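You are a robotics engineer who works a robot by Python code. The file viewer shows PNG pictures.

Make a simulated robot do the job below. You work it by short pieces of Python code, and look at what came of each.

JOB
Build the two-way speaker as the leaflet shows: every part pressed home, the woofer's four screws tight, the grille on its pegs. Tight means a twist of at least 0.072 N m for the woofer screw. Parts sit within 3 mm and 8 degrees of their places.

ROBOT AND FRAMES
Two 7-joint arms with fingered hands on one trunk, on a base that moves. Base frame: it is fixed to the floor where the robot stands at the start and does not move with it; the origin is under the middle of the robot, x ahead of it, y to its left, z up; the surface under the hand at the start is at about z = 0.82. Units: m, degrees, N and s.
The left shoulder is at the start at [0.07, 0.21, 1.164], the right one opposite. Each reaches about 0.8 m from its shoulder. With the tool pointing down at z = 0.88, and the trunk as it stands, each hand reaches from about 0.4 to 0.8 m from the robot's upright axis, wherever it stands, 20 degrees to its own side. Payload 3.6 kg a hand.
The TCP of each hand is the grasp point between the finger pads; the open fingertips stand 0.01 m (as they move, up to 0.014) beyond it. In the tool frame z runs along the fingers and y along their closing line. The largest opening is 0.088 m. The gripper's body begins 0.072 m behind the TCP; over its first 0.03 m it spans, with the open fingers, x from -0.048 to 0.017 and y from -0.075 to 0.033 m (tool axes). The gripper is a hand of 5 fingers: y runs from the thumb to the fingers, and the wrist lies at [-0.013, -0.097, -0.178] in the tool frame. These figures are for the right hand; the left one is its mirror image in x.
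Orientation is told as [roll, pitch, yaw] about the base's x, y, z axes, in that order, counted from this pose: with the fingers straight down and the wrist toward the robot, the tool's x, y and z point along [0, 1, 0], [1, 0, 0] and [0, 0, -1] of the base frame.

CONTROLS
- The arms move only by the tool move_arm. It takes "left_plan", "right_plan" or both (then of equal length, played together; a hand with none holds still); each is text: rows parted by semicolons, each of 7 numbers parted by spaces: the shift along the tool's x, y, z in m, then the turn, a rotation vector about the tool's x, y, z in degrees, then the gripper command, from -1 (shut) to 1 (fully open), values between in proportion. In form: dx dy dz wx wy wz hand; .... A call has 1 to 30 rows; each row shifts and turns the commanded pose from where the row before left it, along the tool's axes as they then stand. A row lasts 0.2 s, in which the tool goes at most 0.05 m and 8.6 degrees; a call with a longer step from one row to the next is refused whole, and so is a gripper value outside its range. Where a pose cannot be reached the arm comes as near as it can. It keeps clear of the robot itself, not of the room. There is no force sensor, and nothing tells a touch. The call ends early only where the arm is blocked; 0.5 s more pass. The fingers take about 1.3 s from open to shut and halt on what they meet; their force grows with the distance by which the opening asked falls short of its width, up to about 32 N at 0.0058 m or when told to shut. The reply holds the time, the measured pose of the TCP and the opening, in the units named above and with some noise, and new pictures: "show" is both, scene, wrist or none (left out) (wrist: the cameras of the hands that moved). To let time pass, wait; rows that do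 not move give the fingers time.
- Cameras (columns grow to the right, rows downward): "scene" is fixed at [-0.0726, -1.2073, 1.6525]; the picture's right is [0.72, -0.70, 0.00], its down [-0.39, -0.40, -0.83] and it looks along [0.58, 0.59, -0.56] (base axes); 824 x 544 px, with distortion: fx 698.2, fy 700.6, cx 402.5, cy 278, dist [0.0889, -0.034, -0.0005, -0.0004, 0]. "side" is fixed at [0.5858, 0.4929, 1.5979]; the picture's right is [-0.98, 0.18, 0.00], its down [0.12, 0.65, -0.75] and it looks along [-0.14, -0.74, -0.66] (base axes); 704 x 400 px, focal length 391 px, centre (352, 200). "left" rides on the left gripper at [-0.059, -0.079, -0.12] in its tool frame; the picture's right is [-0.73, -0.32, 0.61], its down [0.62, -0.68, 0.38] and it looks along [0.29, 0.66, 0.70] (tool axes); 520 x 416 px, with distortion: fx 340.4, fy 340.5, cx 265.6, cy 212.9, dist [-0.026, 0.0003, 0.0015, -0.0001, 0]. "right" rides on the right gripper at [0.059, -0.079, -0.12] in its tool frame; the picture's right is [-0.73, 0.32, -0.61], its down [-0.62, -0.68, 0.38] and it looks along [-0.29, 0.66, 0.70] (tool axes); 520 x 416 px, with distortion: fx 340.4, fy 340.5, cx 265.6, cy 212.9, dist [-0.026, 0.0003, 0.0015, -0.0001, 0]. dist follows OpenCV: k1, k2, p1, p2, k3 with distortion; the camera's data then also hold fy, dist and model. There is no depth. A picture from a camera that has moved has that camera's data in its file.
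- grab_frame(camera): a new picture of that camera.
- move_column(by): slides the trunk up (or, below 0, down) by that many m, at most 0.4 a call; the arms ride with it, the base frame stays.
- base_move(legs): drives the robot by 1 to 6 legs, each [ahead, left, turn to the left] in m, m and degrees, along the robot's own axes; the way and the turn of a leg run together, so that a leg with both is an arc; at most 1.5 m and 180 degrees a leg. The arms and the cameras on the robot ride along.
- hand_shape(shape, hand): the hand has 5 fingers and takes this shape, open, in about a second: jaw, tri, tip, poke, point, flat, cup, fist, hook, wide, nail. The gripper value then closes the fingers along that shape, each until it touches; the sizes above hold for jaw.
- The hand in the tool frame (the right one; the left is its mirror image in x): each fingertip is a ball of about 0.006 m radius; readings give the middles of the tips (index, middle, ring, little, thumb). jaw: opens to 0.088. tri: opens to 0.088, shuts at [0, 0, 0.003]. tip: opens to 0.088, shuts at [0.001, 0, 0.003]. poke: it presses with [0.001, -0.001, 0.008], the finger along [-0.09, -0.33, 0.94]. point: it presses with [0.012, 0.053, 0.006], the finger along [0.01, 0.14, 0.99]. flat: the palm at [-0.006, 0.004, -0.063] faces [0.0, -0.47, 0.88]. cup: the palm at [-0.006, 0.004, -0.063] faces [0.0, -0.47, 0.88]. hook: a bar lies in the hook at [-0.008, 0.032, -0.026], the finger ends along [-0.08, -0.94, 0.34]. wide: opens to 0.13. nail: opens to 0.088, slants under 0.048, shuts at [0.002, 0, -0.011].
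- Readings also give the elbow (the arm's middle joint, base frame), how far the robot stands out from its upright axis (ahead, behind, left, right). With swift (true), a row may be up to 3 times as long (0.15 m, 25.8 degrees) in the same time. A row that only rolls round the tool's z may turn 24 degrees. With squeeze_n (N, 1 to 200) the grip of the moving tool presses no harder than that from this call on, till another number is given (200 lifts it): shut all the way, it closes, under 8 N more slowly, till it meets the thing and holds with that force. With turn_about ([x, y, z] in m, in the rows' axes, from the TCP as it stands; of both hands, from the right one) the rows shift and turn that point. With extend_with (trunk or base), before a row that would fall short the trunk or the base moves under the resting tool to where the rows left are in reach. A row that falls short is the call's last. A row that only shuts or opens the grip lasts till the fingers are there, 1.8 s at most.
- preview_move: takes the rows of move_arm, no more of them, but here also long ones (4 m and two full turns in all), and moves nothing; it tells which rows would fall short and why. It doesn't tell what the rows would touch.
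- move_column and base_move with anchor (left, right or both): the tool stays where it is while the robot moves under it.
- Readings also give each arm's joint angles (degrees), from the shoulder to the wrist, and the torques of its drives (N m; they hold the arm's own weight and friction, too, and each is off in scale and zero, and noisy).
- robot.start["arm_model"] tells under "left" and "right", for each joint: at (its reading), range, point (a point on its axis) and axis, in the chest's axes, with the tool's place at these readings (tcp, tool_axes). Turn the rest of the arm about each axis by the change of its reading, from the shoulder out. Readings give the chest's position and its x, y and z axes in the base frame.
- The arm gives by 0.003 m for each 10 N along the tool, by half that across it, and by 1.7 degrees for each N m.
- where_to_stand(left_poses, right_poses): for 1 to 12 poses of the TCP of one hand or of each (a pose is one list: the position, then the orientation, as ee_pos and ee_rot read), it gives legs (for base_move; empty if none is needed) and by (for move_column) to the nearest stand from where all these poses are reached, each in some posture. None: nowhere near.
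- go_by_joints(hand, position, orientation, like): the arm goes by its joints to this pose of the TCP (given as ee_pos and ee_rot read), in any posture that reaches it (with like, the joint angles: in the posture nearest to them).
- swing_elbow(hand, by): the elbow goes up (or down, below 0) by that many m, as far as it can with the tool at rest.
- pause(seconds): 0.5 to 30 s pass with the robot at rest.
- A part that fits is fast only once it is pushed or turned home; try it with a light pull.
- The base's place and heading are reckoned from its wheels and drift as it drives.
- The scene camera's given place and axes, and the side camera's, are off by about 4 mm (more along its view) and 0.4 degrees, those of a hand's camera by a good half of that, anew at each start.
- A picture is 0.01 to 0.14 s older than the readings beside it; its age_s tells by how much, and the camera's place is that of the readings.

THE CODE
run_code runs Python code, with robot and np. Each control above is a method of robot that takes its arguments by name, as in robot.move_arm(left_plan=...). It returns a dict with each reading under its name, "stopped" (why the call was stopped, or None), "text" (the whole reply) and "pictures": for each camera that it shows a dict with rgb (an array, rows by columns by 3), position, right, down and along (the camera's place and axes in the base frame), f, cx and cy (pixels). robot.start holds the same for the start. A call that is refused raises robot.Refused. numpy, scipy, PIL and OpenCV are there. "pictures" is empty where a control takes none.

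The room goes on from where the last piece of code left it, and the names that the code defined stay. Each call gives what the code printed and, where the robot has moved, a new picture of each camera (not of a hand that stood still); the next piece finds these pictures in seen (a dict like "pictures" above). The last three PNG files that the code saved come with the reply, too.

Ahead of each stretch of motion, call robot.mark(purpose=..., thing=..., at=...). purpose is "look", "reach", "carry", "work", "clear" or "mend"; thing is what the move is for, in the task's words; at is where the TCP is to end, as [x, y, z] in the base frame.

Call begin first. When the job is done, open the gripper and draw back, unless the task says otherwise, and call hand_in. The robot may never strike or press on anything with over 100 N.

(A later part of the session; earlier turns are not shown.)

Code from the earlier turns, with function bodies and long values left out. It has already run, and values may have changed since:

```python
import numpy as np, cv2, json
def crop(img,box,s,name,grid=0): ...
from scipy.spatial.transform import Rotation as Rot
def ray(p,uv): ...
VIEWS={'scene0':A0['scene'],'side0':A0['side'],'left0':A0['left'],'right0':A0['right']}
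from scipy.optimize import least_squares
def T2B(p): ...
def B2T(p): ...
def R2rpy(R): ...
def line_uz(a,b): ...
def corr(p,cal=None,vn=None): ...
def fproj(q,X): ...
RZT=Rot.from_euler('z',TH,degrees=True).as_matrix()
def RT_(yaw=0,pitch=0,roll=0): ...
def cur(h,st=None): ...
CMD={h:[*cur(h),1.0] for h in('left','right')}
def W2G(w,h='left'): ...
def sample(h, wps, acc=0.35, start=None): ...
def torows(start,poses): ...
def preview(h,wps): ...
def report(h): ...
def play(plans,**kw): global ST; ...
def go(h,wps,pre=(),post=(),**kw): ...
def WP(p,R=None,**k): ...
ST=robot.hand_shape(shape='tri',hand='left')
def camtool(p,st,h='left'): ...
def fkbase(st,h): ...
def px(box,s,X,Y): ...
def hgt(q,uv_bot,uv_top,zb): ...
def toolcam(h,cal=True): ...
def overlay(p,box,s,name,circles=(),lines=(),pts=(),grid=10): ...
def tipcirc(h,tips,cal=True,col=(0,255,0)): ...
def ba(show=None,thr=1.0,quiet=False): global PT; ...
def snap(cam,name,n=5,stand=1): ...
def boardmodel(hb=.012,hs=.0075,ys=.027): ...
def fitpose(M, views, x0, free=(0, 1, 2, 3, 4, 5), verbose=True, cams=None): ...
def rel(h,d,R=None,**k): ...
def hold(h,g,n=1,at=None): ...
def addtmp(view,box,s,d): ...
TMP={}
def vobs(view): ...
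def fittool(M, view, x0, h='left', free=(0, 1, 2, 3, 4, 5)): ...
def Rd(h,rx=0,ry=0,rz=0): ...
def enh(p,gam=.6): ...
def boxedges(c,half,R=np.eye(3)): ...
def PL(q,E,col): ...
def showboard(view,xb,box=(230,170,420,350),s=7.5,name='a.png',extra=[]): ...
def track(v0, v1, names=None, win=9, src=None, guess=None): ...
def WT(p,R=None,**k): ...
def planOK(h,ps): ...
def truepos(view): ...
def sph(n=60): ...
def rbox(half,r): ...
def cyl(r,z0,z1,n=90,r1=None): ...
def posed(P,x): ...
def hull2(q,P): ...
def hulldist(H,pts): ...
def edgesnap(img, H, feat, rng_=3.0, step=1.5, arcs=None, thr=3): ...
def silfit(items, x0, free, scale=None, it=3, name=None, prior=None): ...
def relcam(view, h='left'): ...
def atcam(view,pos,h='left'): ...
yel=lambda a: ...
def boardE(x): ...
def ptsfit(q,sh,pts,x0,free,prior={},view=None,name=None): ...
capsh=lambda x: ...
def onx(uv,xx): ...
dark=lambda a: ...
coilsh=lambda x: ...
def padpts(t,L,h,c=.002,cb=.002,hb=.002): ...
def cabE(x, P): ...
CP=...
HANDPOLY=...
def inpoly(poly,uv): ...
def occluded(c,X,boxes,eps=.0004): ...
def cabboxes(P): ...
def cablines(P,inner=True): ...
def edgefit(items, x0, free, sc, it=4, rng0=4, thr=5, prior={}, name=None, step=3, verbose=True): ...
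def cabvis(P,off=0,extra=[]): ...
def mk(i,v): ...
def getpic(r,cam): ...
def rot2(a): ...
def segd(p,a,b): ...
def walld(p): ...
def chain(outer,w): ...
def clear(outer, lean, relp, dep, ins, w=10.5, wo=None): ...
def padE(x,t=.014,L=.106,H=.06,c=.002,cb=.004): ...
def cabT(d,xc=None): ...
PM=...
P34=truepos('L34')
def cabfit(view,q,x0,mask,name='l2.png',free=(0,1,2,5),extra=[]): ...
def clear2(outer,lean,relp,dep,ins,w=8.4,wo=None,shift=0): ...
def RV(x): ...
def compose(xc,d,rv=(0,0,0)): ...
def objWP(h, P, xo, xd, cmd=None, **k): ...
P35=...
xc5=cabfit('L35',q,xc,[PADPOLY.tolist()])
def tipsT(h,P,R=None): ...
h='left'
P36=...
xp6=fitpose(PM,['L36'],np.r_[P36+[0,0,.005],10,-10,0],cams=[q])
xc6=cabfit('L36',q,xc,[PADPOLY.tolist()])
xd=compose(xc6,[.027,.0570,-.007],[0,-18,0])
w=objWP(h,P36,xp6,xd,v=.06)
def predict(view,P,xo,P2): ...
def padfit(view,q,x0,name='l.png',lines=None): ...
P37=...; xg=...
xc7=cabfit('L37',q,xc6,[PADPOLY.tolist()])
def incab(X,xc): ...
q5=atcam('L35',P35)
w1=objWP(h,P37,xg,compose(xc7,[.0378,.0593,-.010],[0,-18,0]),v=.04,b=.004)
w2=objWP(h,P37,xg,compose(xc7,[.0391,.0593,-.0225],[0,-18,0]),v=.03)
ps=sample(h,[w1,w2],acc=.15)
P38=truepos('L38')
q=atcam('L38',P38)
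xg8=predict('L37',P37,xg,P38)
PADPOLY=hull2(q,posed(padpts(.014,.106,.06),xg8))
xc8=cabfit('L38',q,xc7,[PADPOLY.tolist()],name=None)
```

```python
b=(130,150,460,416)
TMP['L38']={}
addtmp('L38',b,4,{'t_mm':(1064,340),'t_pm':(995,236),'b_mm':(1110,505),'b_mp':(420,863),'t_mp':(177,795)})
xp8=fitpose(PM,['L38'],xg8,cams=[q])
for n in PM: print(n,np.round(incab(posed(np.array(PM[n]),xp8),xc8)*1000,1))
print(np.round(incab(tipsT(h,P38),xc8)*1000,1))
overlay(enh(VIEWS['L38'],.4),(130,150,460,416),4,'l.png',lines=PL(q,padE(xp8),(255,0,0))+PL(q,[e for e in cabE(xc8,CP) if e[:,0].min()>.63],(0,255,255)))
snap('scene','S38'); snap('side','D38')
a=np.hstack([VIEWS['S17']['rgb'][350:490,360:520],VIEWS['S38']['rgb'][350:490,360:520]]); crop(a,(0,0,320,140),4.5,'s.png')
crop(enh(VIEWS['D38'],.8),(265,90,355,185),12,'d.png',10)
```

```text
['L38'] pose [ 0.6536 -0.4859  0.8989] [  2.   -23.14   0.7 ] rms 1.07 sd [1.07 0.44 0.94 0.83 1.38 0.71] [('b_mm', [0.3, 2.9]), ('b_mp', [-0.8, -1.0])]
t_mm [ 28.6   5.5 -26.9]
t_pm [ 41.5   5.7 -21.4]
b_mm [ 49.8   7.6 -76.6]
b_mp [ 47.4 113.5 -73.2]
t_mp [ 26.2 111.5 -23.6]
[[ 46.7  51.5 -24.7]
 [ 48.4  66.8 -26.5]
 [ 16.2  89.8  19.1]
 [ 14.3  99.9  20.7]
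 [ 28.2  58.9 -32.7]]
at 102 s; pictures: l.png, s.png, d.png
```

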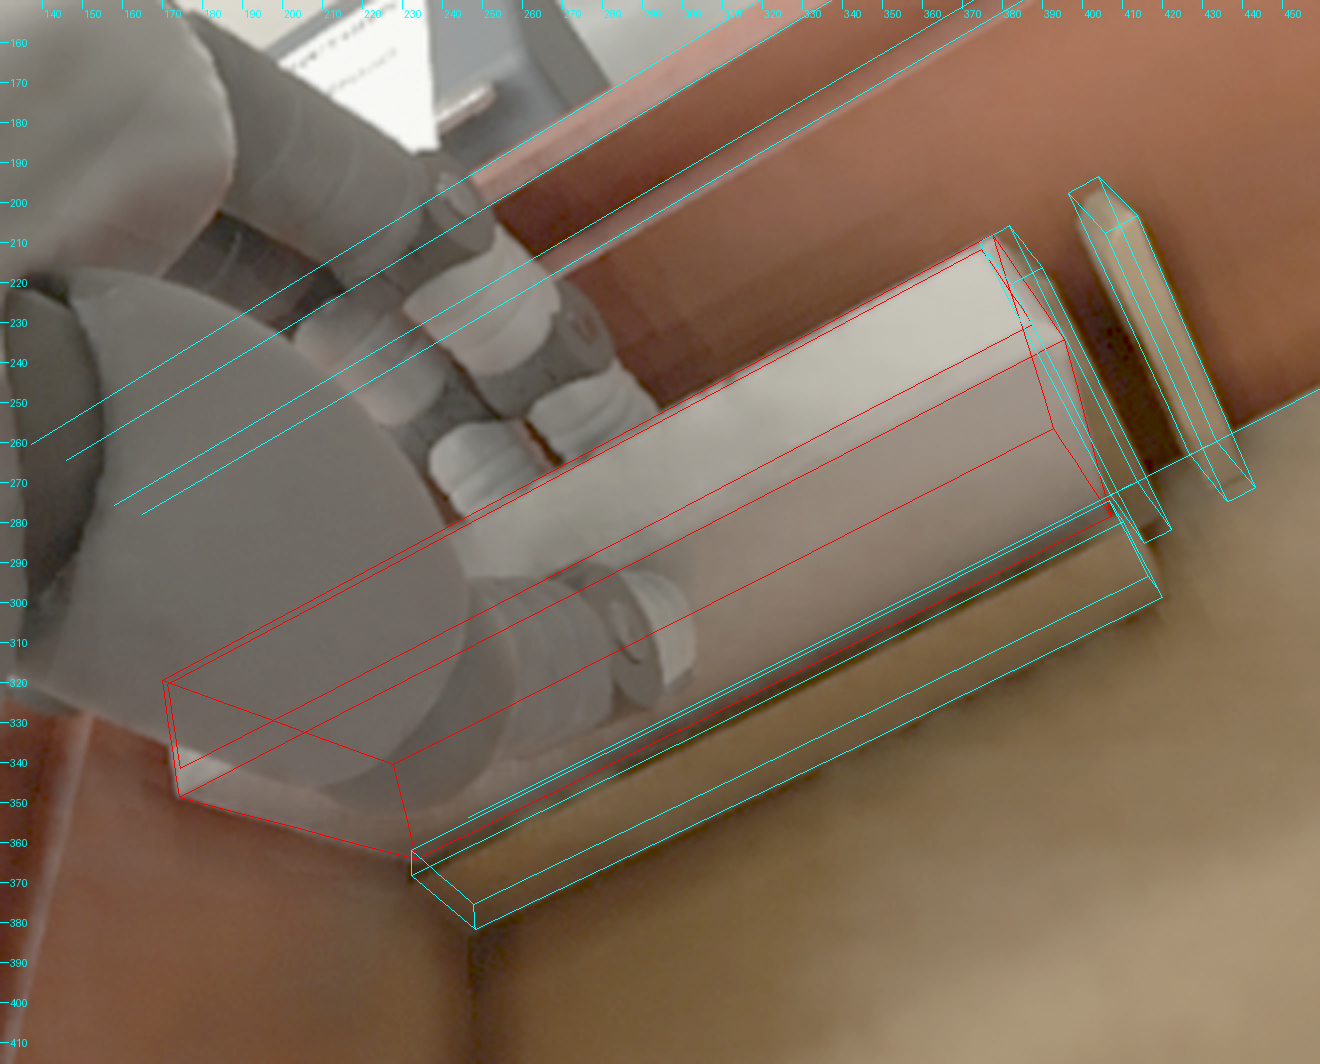

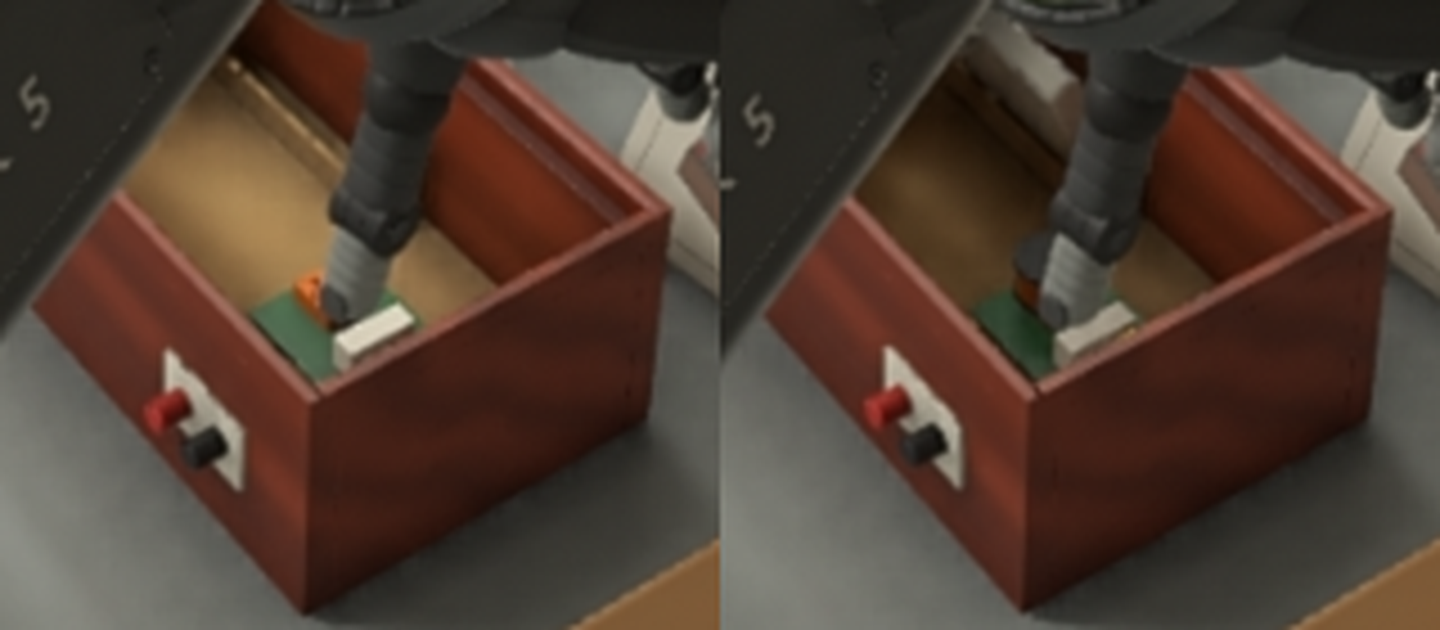

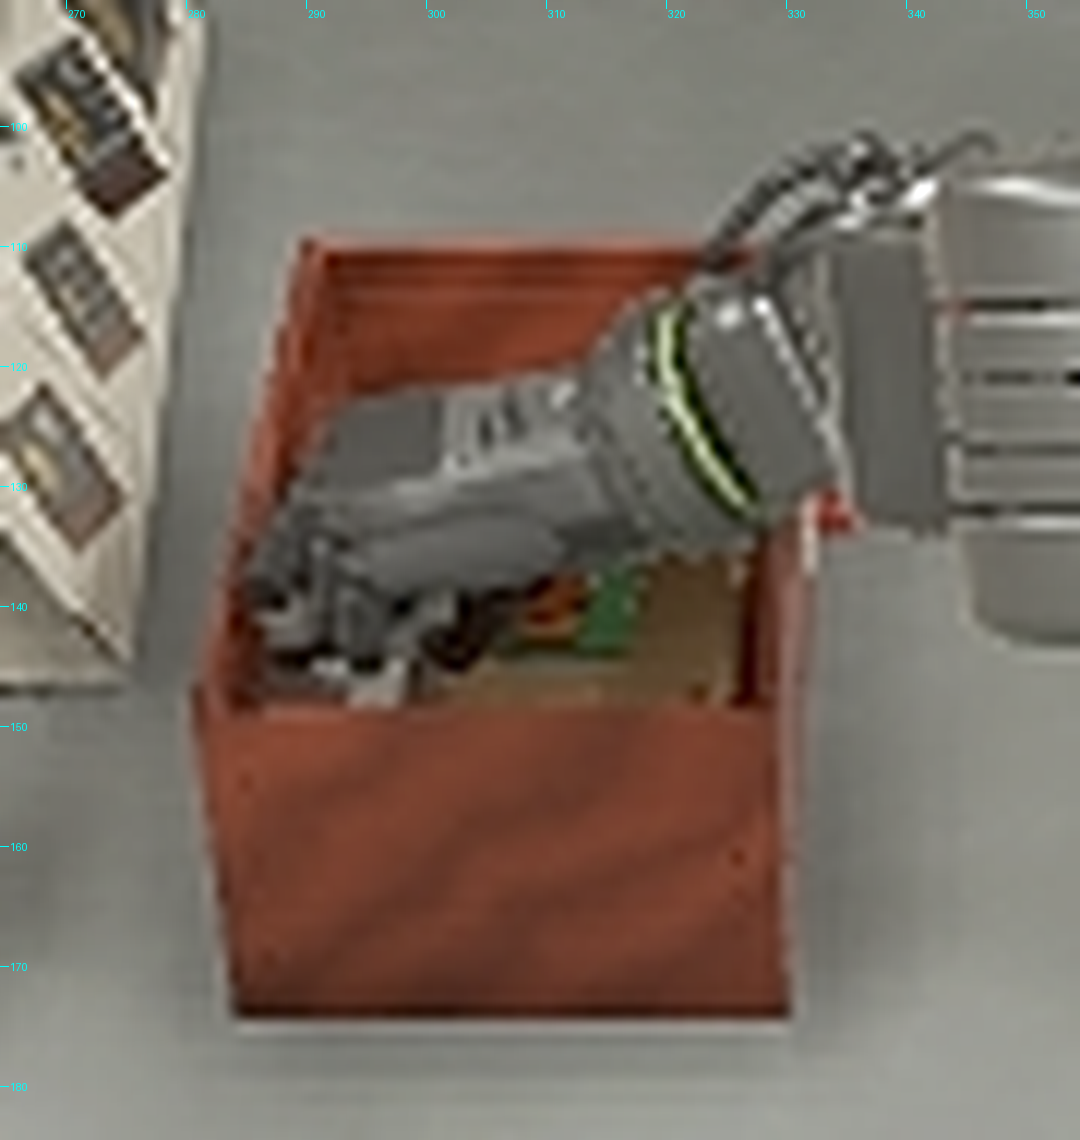

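```python
h='left'
robot.mark(purpose='work',thing='pad',at=(CMD[h][0]+T2B([.01,0,.005])).tolist())
ps=sample(h,[rel(h,[.002,0,.001],Rd(h,ry=-2),g=W2G(.0155),v=.006)])
print(len(ps))
play({h:ps+ps[-1:]})
snap('left','L39'); P39=truepos('L39'); q=atcam('L39',P39)
xc9=cabfit('L39',q,xc8,[PADPOLY.tolist()],name=None)
print(np.round(incab(tipsT(h,P39),xc9)*1000,1))
crop(enh(VIEWS['L39'],.5),(130,150,460,416),4,'l2.png',10)
```

```text
3
TEXT: ["left joints allow a turn about the tool's z of: [190.0, -100.0]"]
left t 103.3 T [ 0.6631 -0.4834  0.8935] rpy [-12.6 -22.3   3.6] err mm [-3.9  1.3  1.2] deg [-0.1 -0.1  0. ] w 0.0167 chest 1.1624 
   q [89.3, 10.6, -116.2, 94.9, 19.4, -66.7, 121.5] 
   tq [20.37, 1.67, 4.7, -1.25, -0.85, -0.86, 0.11] stopped None
L39 tool by cam pose [ 0.6628 -0.4844  0.8932] minus cmd [-4.3  0.3  0.9] [ 0.09 -0.15 -0.02]
edgefit [ 620.43 -542.7   920.97   -1.36] n 405 med 0.33 sd [0.43 0.23 0.19 0.22]
[[ 53.2  52.5 -23.9]
 [ 51.1  66.8 -26.8]
 [ 16.3  89.4  16.5]
 [ 14.   99.5  18. ]
 [ 25.   57.7 -36.3]]
at 103 s; pictures: scene, left, side, l2.png
```

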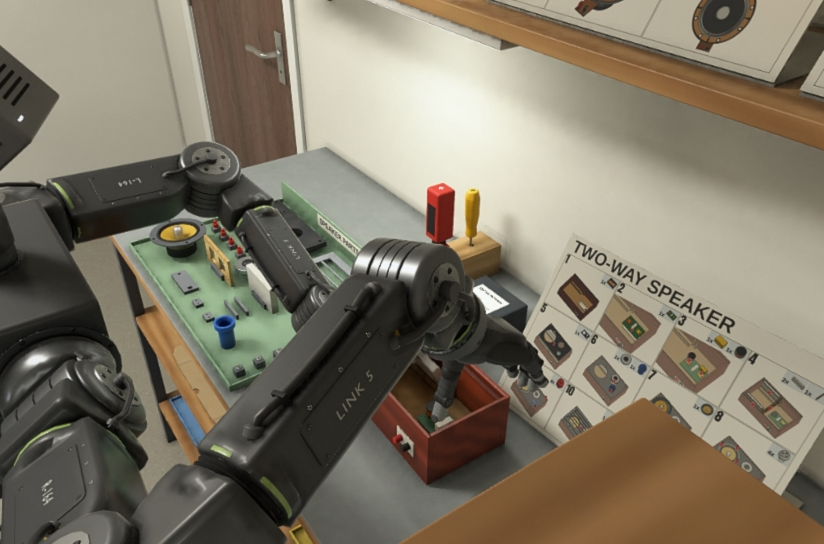

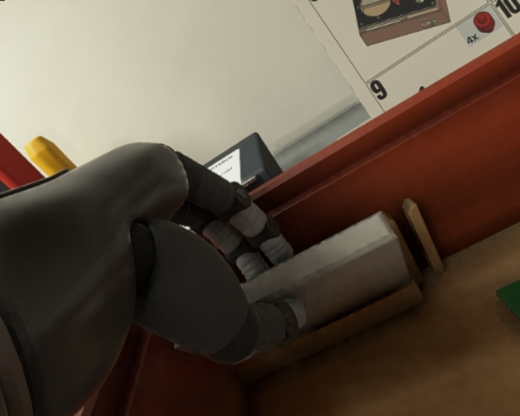

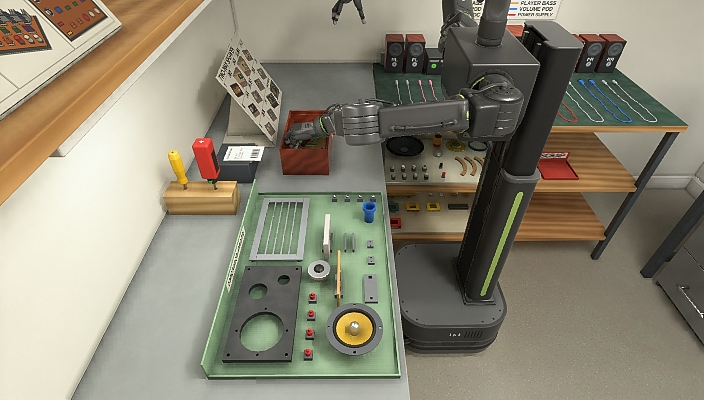

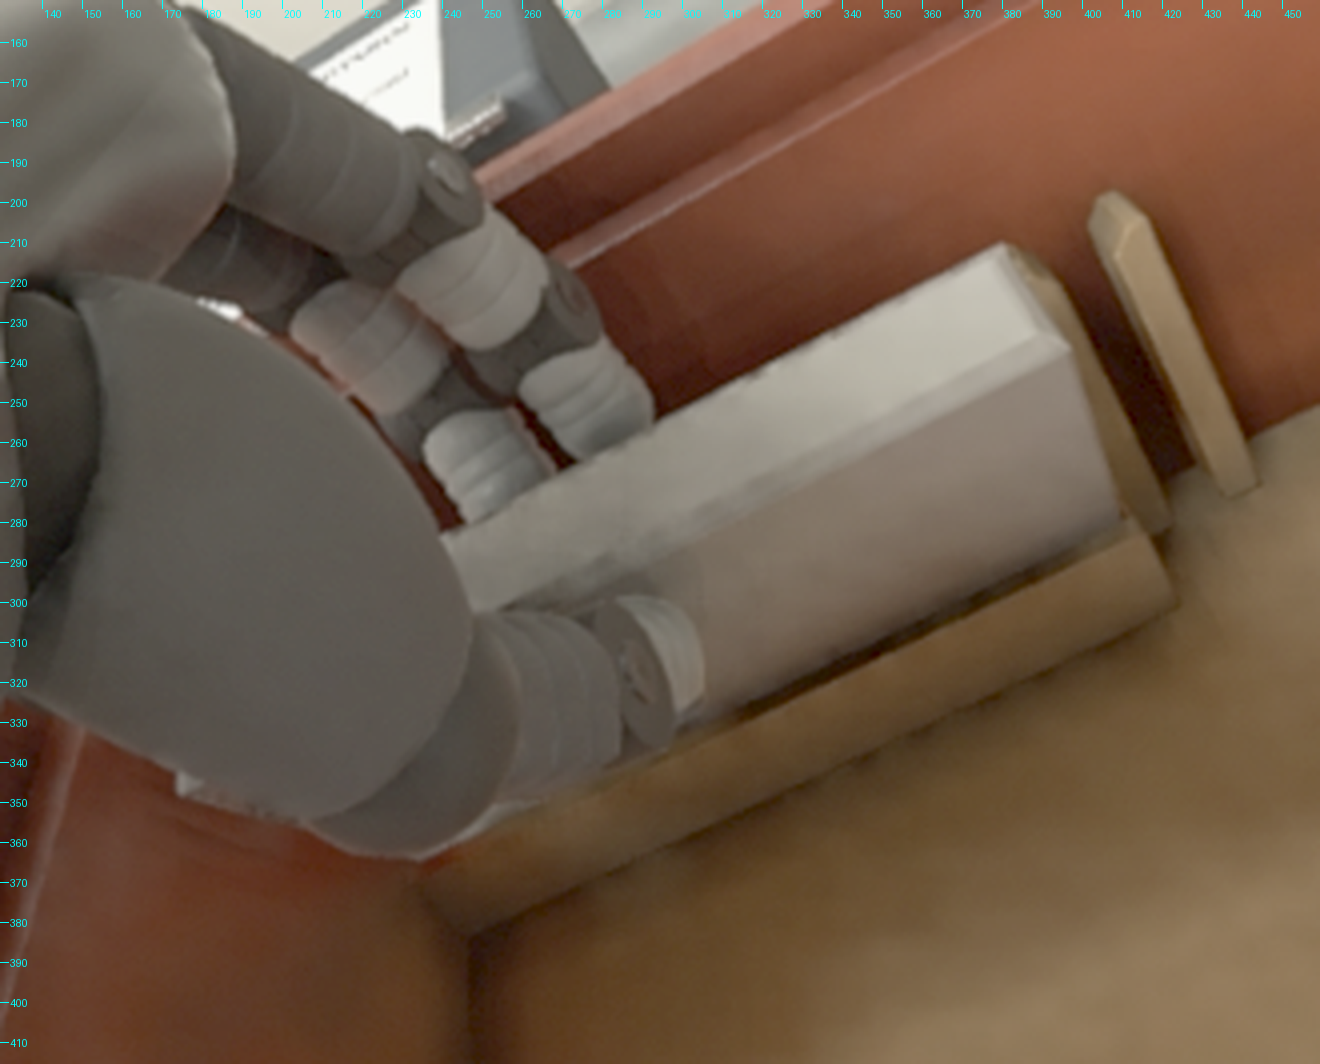

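```python
qt=toolcam('left')
def onxt(uv,x):
    c,v=ray(qt,uv); v=v[0]; return np.round((c+v*(x-c[0])/v[0])*1000,1)
b=(130,150,460,416)
for n,XY,x in[('iDIP',(548,325),-.007),('iPIP',(410,215),-.007),('itip',(605,412),-.007),('mDIP',(440,405),.007),('mPIP',(305,290),.007),('mtip',(505,478),.007),('tIP',(545,690),0),('ttip',(655,650),0)]:
    print(n,onxt(px(b,4,*XY),x))
print(ST['left_fingertips'])
crop(enh(VIEWS['L39'],.5),(170,170,320,370),6.5,'l2.png',10)
snap('side','D39'); crop(enh(VIEWS['D39'],.8),(265,90,355,185),12,'d.png',10)
crop(enh(VIEWS['L39'],.5),(0,0,520,416),2.5,'l.png',20)
```

```text
iDIP [-7.  21.9 -2.8]
iPIP [ -7.   28.4 -24.5]
itip [-7.  10.2  1.8]
mDIP [ 7.  17.8 -9. ]
mPIP [  7.   27.2 -27.9]
mtip [ 7.   9.9 -0.7]
tIP [  0.  -25.4 -20.2]
ttip [  0.  -16.6   3.5]
[[-0.0071, 0.0121, 0.0027], [0.0075, 0.0102, 0.0018], [0.021, -0.0038, -0.0549], [0.0306, -0.0045, -0.059], [0.0006, -0.0182, 0.002]]
at 103 s; pictures: l2.png, d.png, l.png
```

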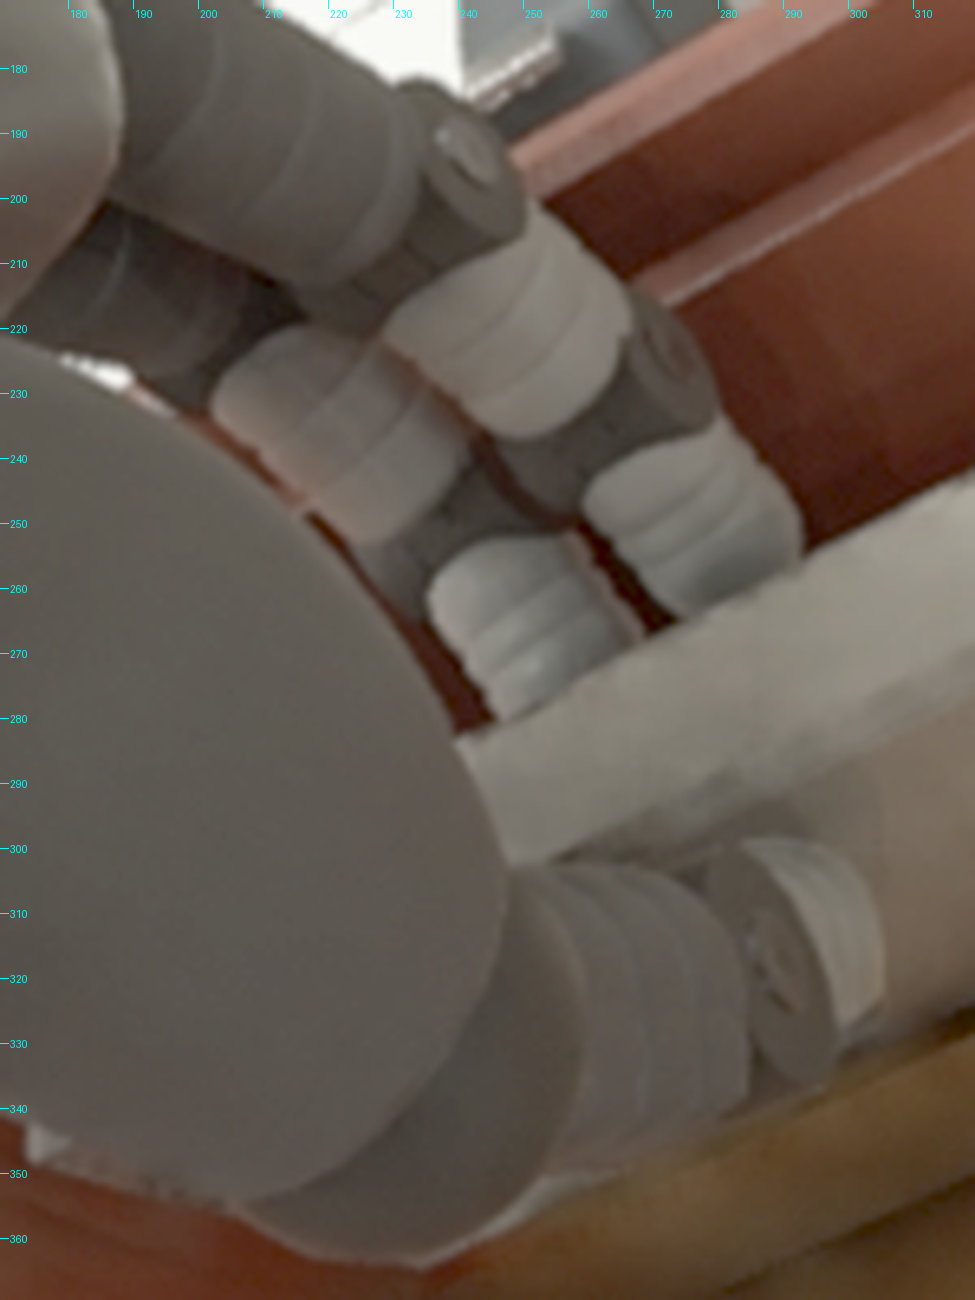

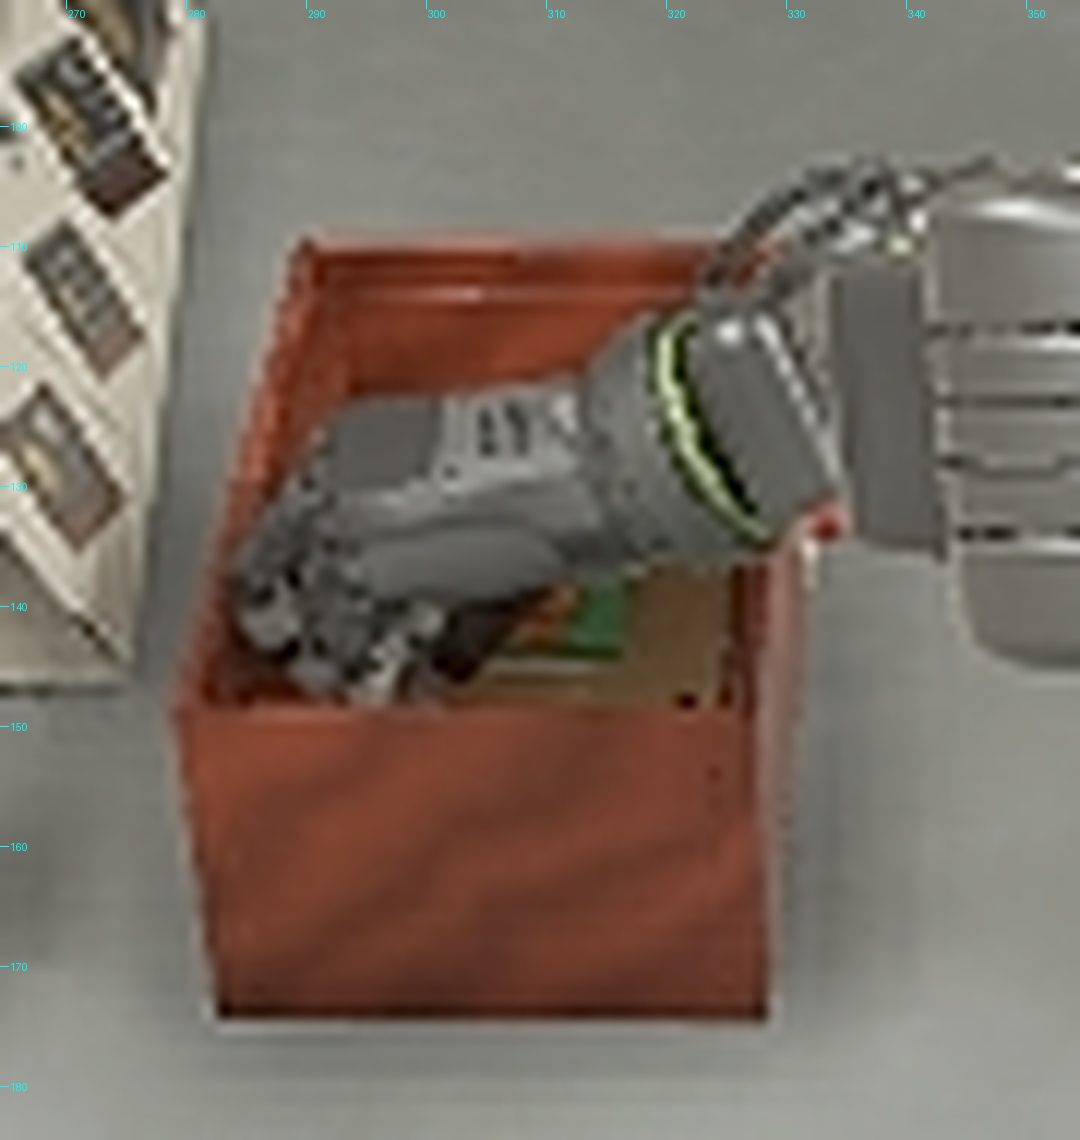

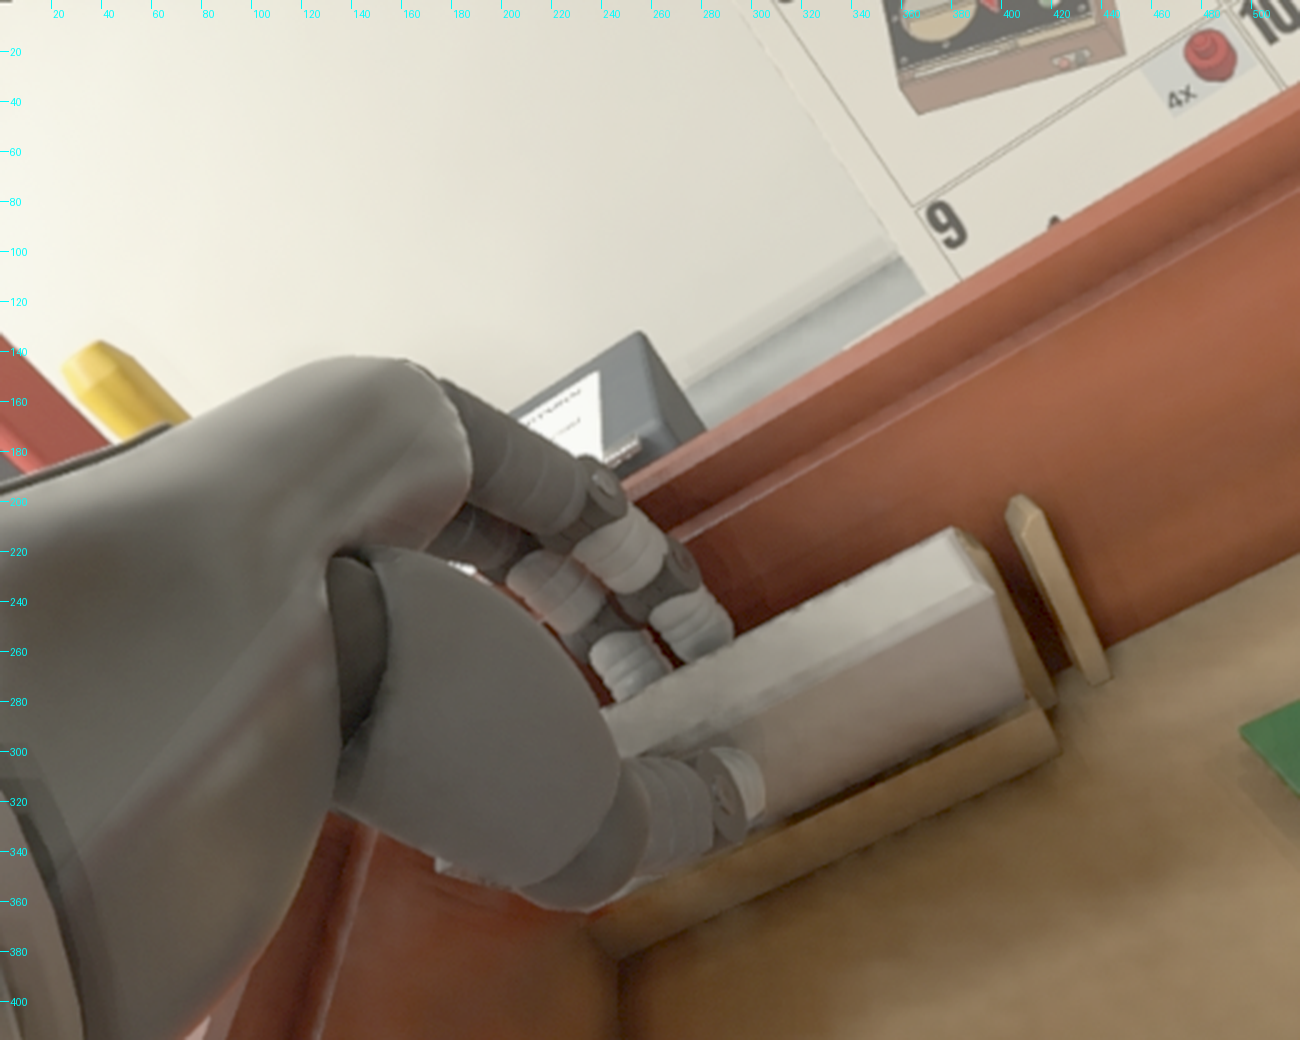

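```python
CP['sl']=.007; CP['rh']=.0145
for x0 in([.622,-.5427,.920,0,0,-1.8],[.6204,-.5427,.921,0,0,-1.3]):
    xc9=cabfit('L39',q,x0,[PADPOLY.tolist()],name='l.png')
    print(np.round(incab(tipsT(h,P39),xc9)*1000,1)[[0,1,4]])
def tipWP(h,P,xc,tip,d,rpy,**k):
    # waypoint that puts the tool point tip at cabinet point d, with the hand at yaw,pitch,roll relative to the cabinet
    R=RT_(xc[5]+rpy[0],rpy[1],rpy[2]); P2=posed(np.array(d,float),xc)-B2T(R@np.array(tip))
    return dict(p=CMD[h][0]+T2B(P2-P),R=R,**k)
th=[0,-.0175,.0022]
wps=[tipWP(h,P39,xc9,th,[.0235,.0585,-.0295],(2,-27,-6),v=.03,b=.003),tipWP(h,P39,xc9,th,[.0300,.059,-.0265],(0,-31,0),v=.03)]
ps=sample(h,wps,acc=.15); print(len(ps),planOK(h,ps),[np.round(B2T(w['p']-CMD[h][0])*1000,1) for w in wps])
```

```text
edgefit [ 623.36 -543.46  919.74   -1.44] n 465 med 0.19 sd [0.32 0.21 0.16 0.18]
[[ 50.2  53.2 -22.7]
 [ 48.   67.5 -25.5]
 [ 21.9  58.5 -35.1]]
edgefit [ 623.36 -543.46  919.74   -1.44] n 465 med 0.18 sd [0.32 0.21 0.16 0.18]
[[ 50.2  53.2 -22.7]
 [ 48.   67.5 -25.5]
 [ 21.9  58.5 -35.1]]
8 True [array([ 0.1, -0.5,  6.7]), array([ 5.9, -0.9, 10.7])]
at 103 s; pictures: scene, side, l.png
```

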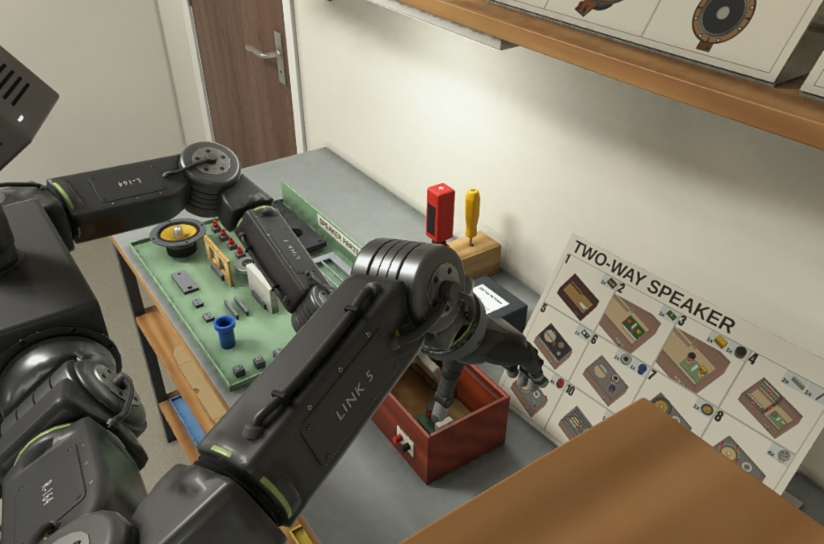

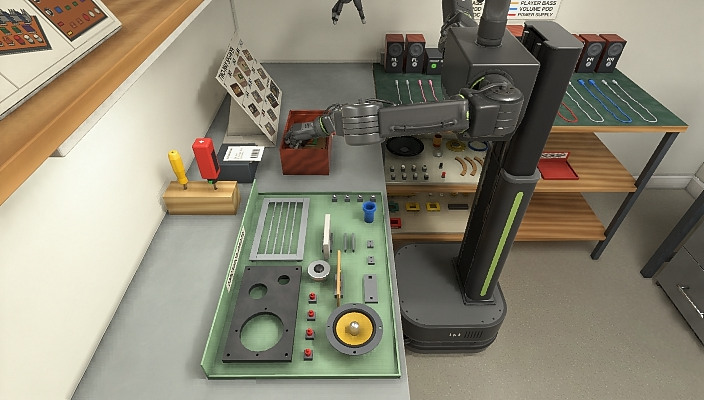

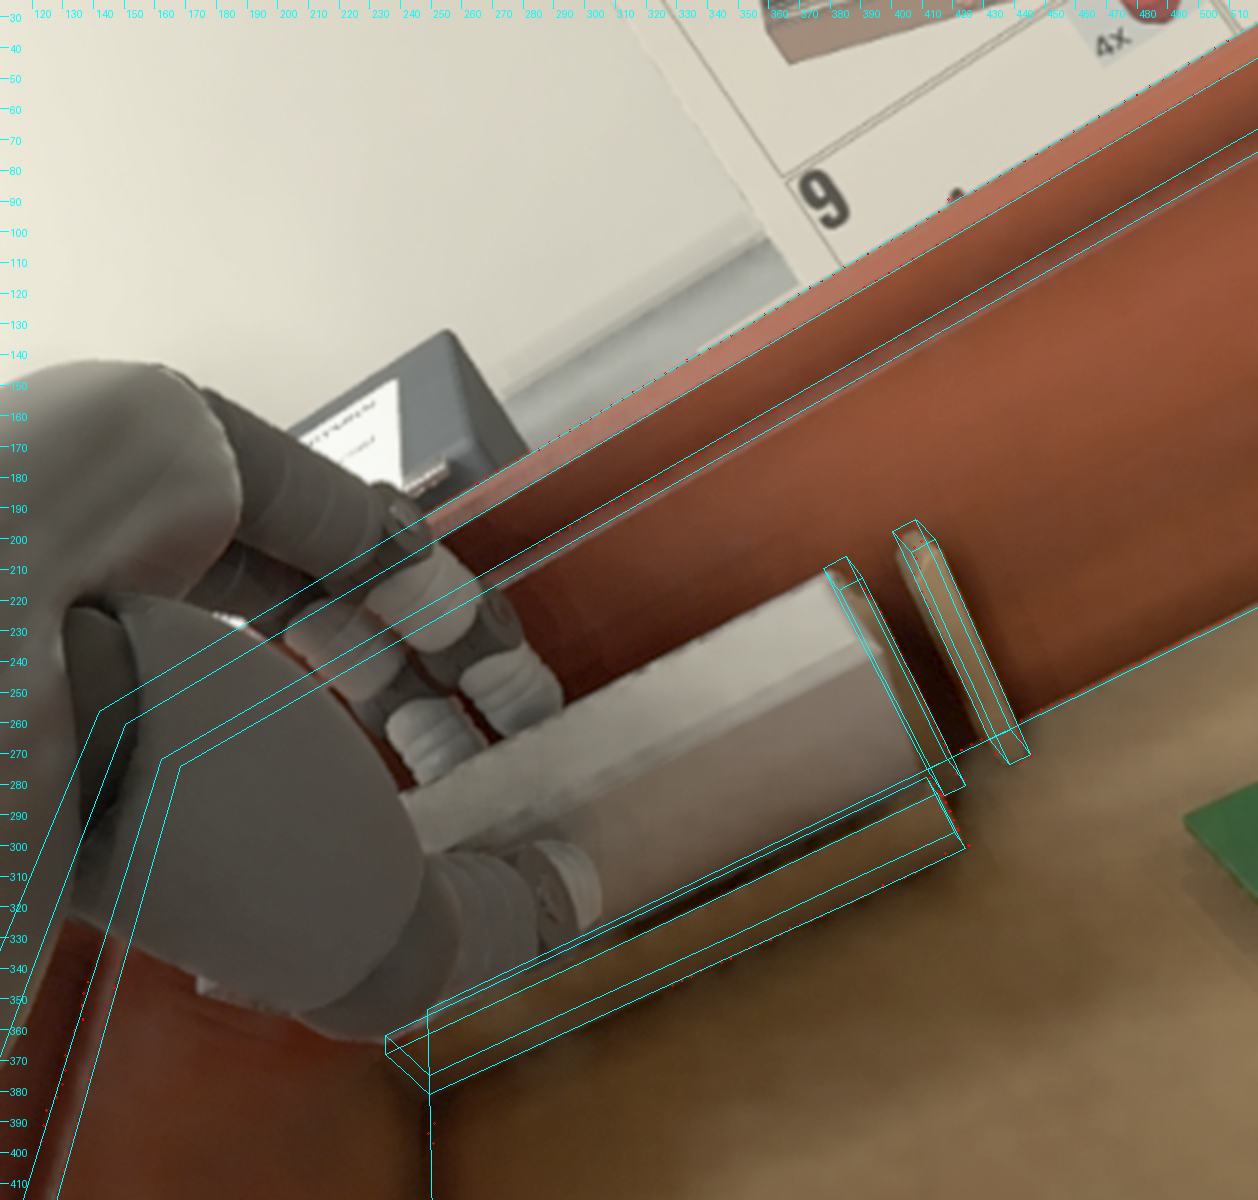

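```python
play({h:ps})
snap('left','L40'); P40=truepos('L40'); q=atcam('L40',P40)
def padpoly(q,x): return hull2(q,posed(padpts(.014,.106,.06),x)).tolist()
xc10=cabfit('L40',q,xc9,[padpoly(q,compose(xc9,[.045,.059,-.02],[0,-12,0]))],name=None)
print(np.round(incab(tipsT(h,P40),xc10)*1000,1)[[0,1,4]])
crop(enh(VIEWS['L40'],.5),(130,150,460,416),4,'l2.png',10)
```

```text
TEXT: ["left joints allow a turn about the tool's z of: [190.0, -70.0]"]
left t 105.5 T [ 0.6707 -0.4836  0.9044] rpy [ -0.1 -30.9  -1.5] err mm [-2.2  1.9  1.4] deg [-0.1  0.1 -0.1] w 0.0175 chest 1.1636 
   q [91.2, 4.4, -120.7, 92.6, 17.2, -75.8, 117.8] 
   tq [19.42, 0.04, 4.3, -0.31, -0.6, -0.46, 0.09] stopped None
L40 tool by cam pose [ 0.6699 -0.4846  0.9039] minus cmd [-3.  1.  1.] [ 0.16  0.07 -0.02]
edgefit [ 623.57 -543.    920.49   -1.77] n 487 med 0.26 sd [0.35 0.23 0.12 0.21]
[[ 58.2  53.  -11.3]
 [ 57.6  68.6 -12.2]
 [ 33.2  59.2 -25. ]]
at 105 s; pictures: scene, left, side, l2.png
```

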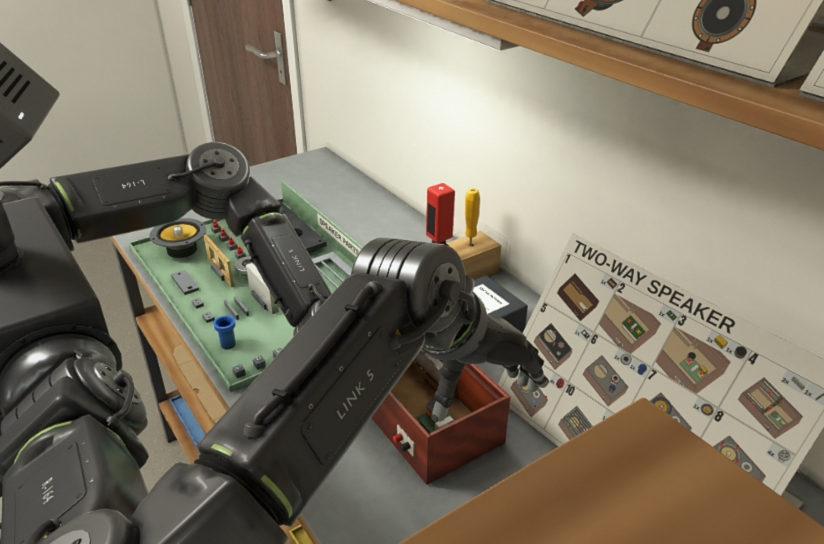

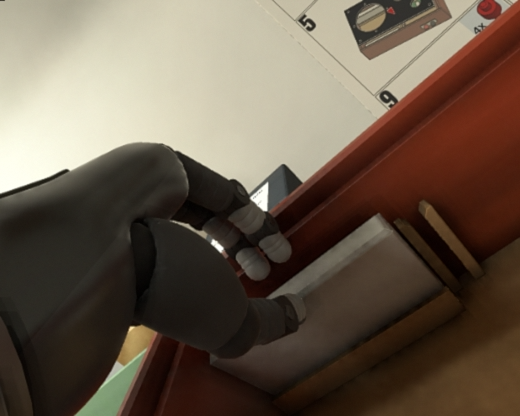

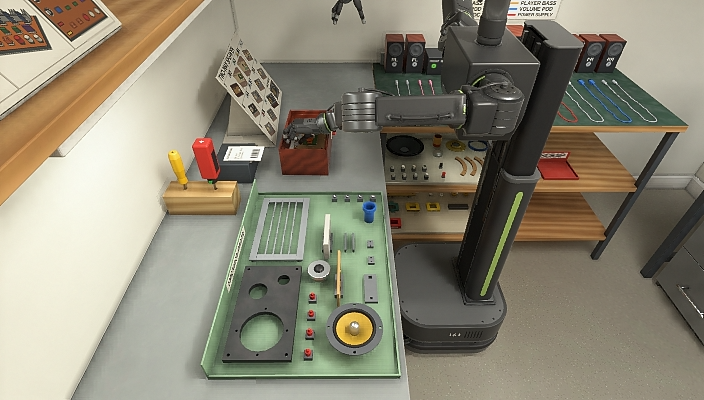

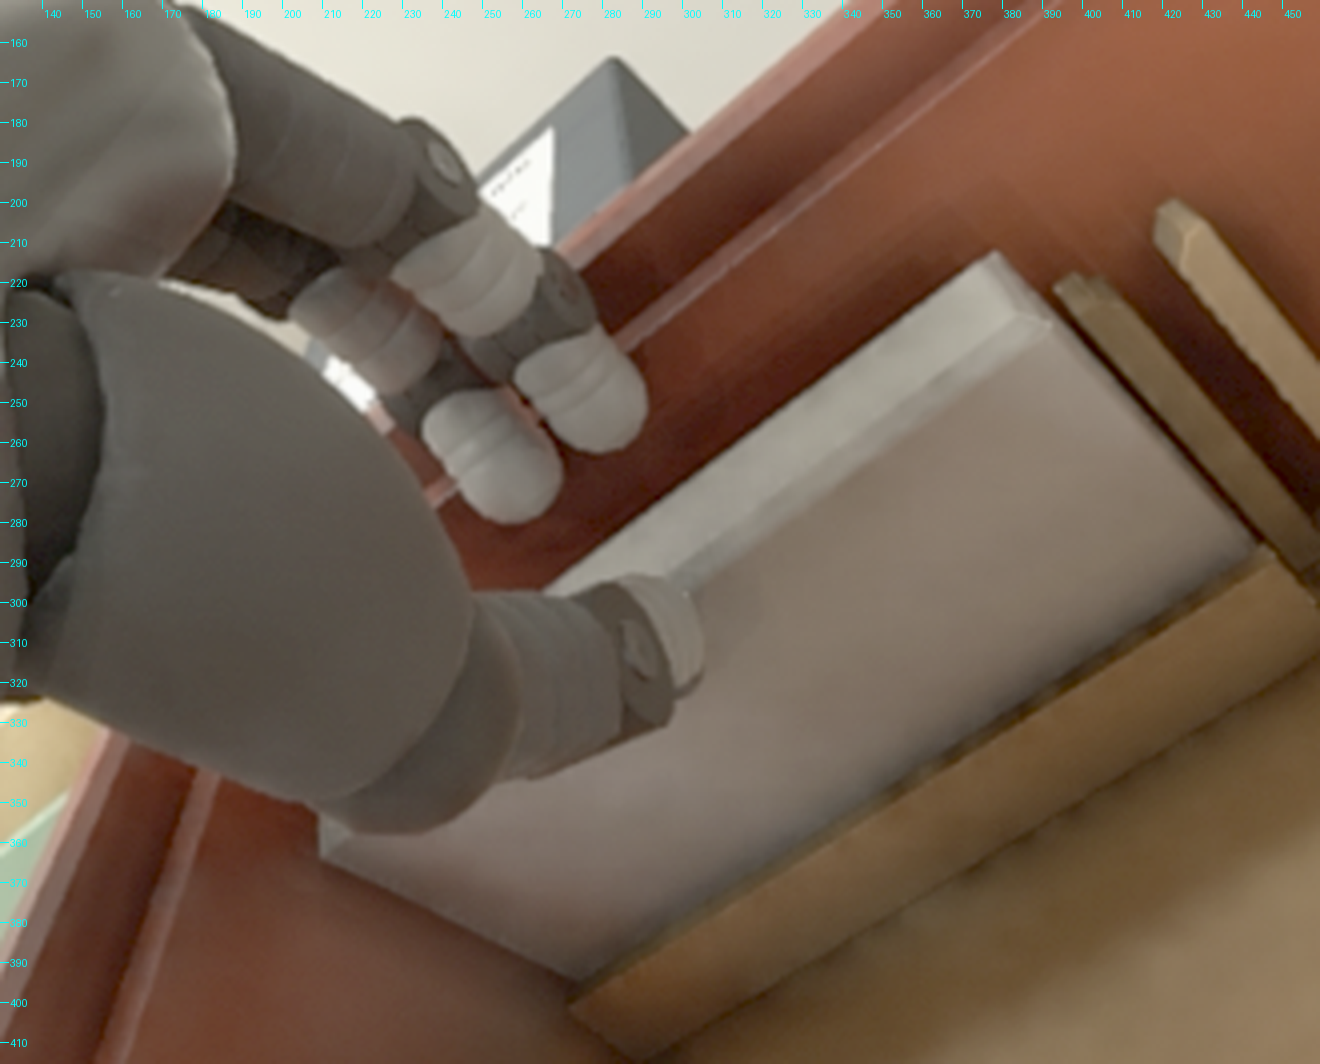

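```python
b=(130,150,460,416)
TMP['L40']={}
addtmp('L40',b,4,{'t_mm':(1053,324),'t_pm':(997,252),'t_mp':(321,856)})
# points on the two end edges of the inner face
def padfit2(view,q,xc,x0,edgepts,free=(0,1,2,3,4,5),M=PM,prior={}):
    o=TMP[view]; x=np.array(x0,float)
    def f(y):
        z=x.copy(); z[list(free)]=y; xw=compose(xc,z[:3],z[3:]); r=[(fproj(q,T2B(posed(np.array(M[n]),xw)))[0]-o[n]) for n in o]
        for (a,b_),uv in edgepts:
            U=fproj(q,T2B(posed(np.linspace(M[a],M[b_],12),xw))); i=np.clip(np.argmin(np.linalg.norm(U-uv,axis=1)),0,10); t=U[i+1]-U[i]; t/=np.linalg.norm(t); r.append([t[0]*(uv[1]-U[i][1])-t[1]*(uv[0]-U[i][0])])
        r.append([(z[i]-m)/s*.5 for i,(m,s) in prior.items()])
        return np.concatenate(r)
    sc=np.array([.001]*3+[1]*3)[list(free)]
    s=least_squares(f,x[list(free)],x_scale=sc); x[list(free)]=s.x
    J=s.jac*sc; print('in cab',np.round(x[:3]*1000,1),np.round(x[3:],1),'res',np.round(s.fun,1),'sd',np.round(np.sqrt(np.diag(np.linalg.pinv(J.T@J)))*.5,1))
    return x
xl=padfit2('L40',q,xc10,[.05,.059,-.026,0,-5,0],[(('t_mm','b_mm'),px(b,4,1255,543)),(('t_mp','b_mp'),px(b,4,580,978))],prior={5:(0,.5)})
for n in PM: print(n,np.round(posed(np.array(PM[n]),xl)*1000,1))
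overlay(enh(VIEWS['L40'],.4),(180,170,480,416),4.4,'l.png',lines=PL(q,padE(compose(xc10,xl[:3],xl[3:])),(255,0,0))+PL(q,[e for e in cabE(xc10,CP) if e[:,0].min()>.63],(0,255,255)))
```

```text
in cab [ 44.6  60.3 -24.4] [ -0.1 -13.1  -0.1] res [ 0.1  0.5 -0.  -0.8  0.2 -0.  -0.3 -0.2 -0.1] sd [0.5 0.1 0.3 0.3 0.6 0.4]
t_mm [ 38.1   7.3 -27.9]
t_pm [ 51.7   7.3 -24.8]
b_mm [ 50.4   7.3 -80.5]
b_mp [ 50.6 113.3 -80.6]
t_mp [ 38.4 113.3 -28. ]
at 105 s; pictures: l.png
```

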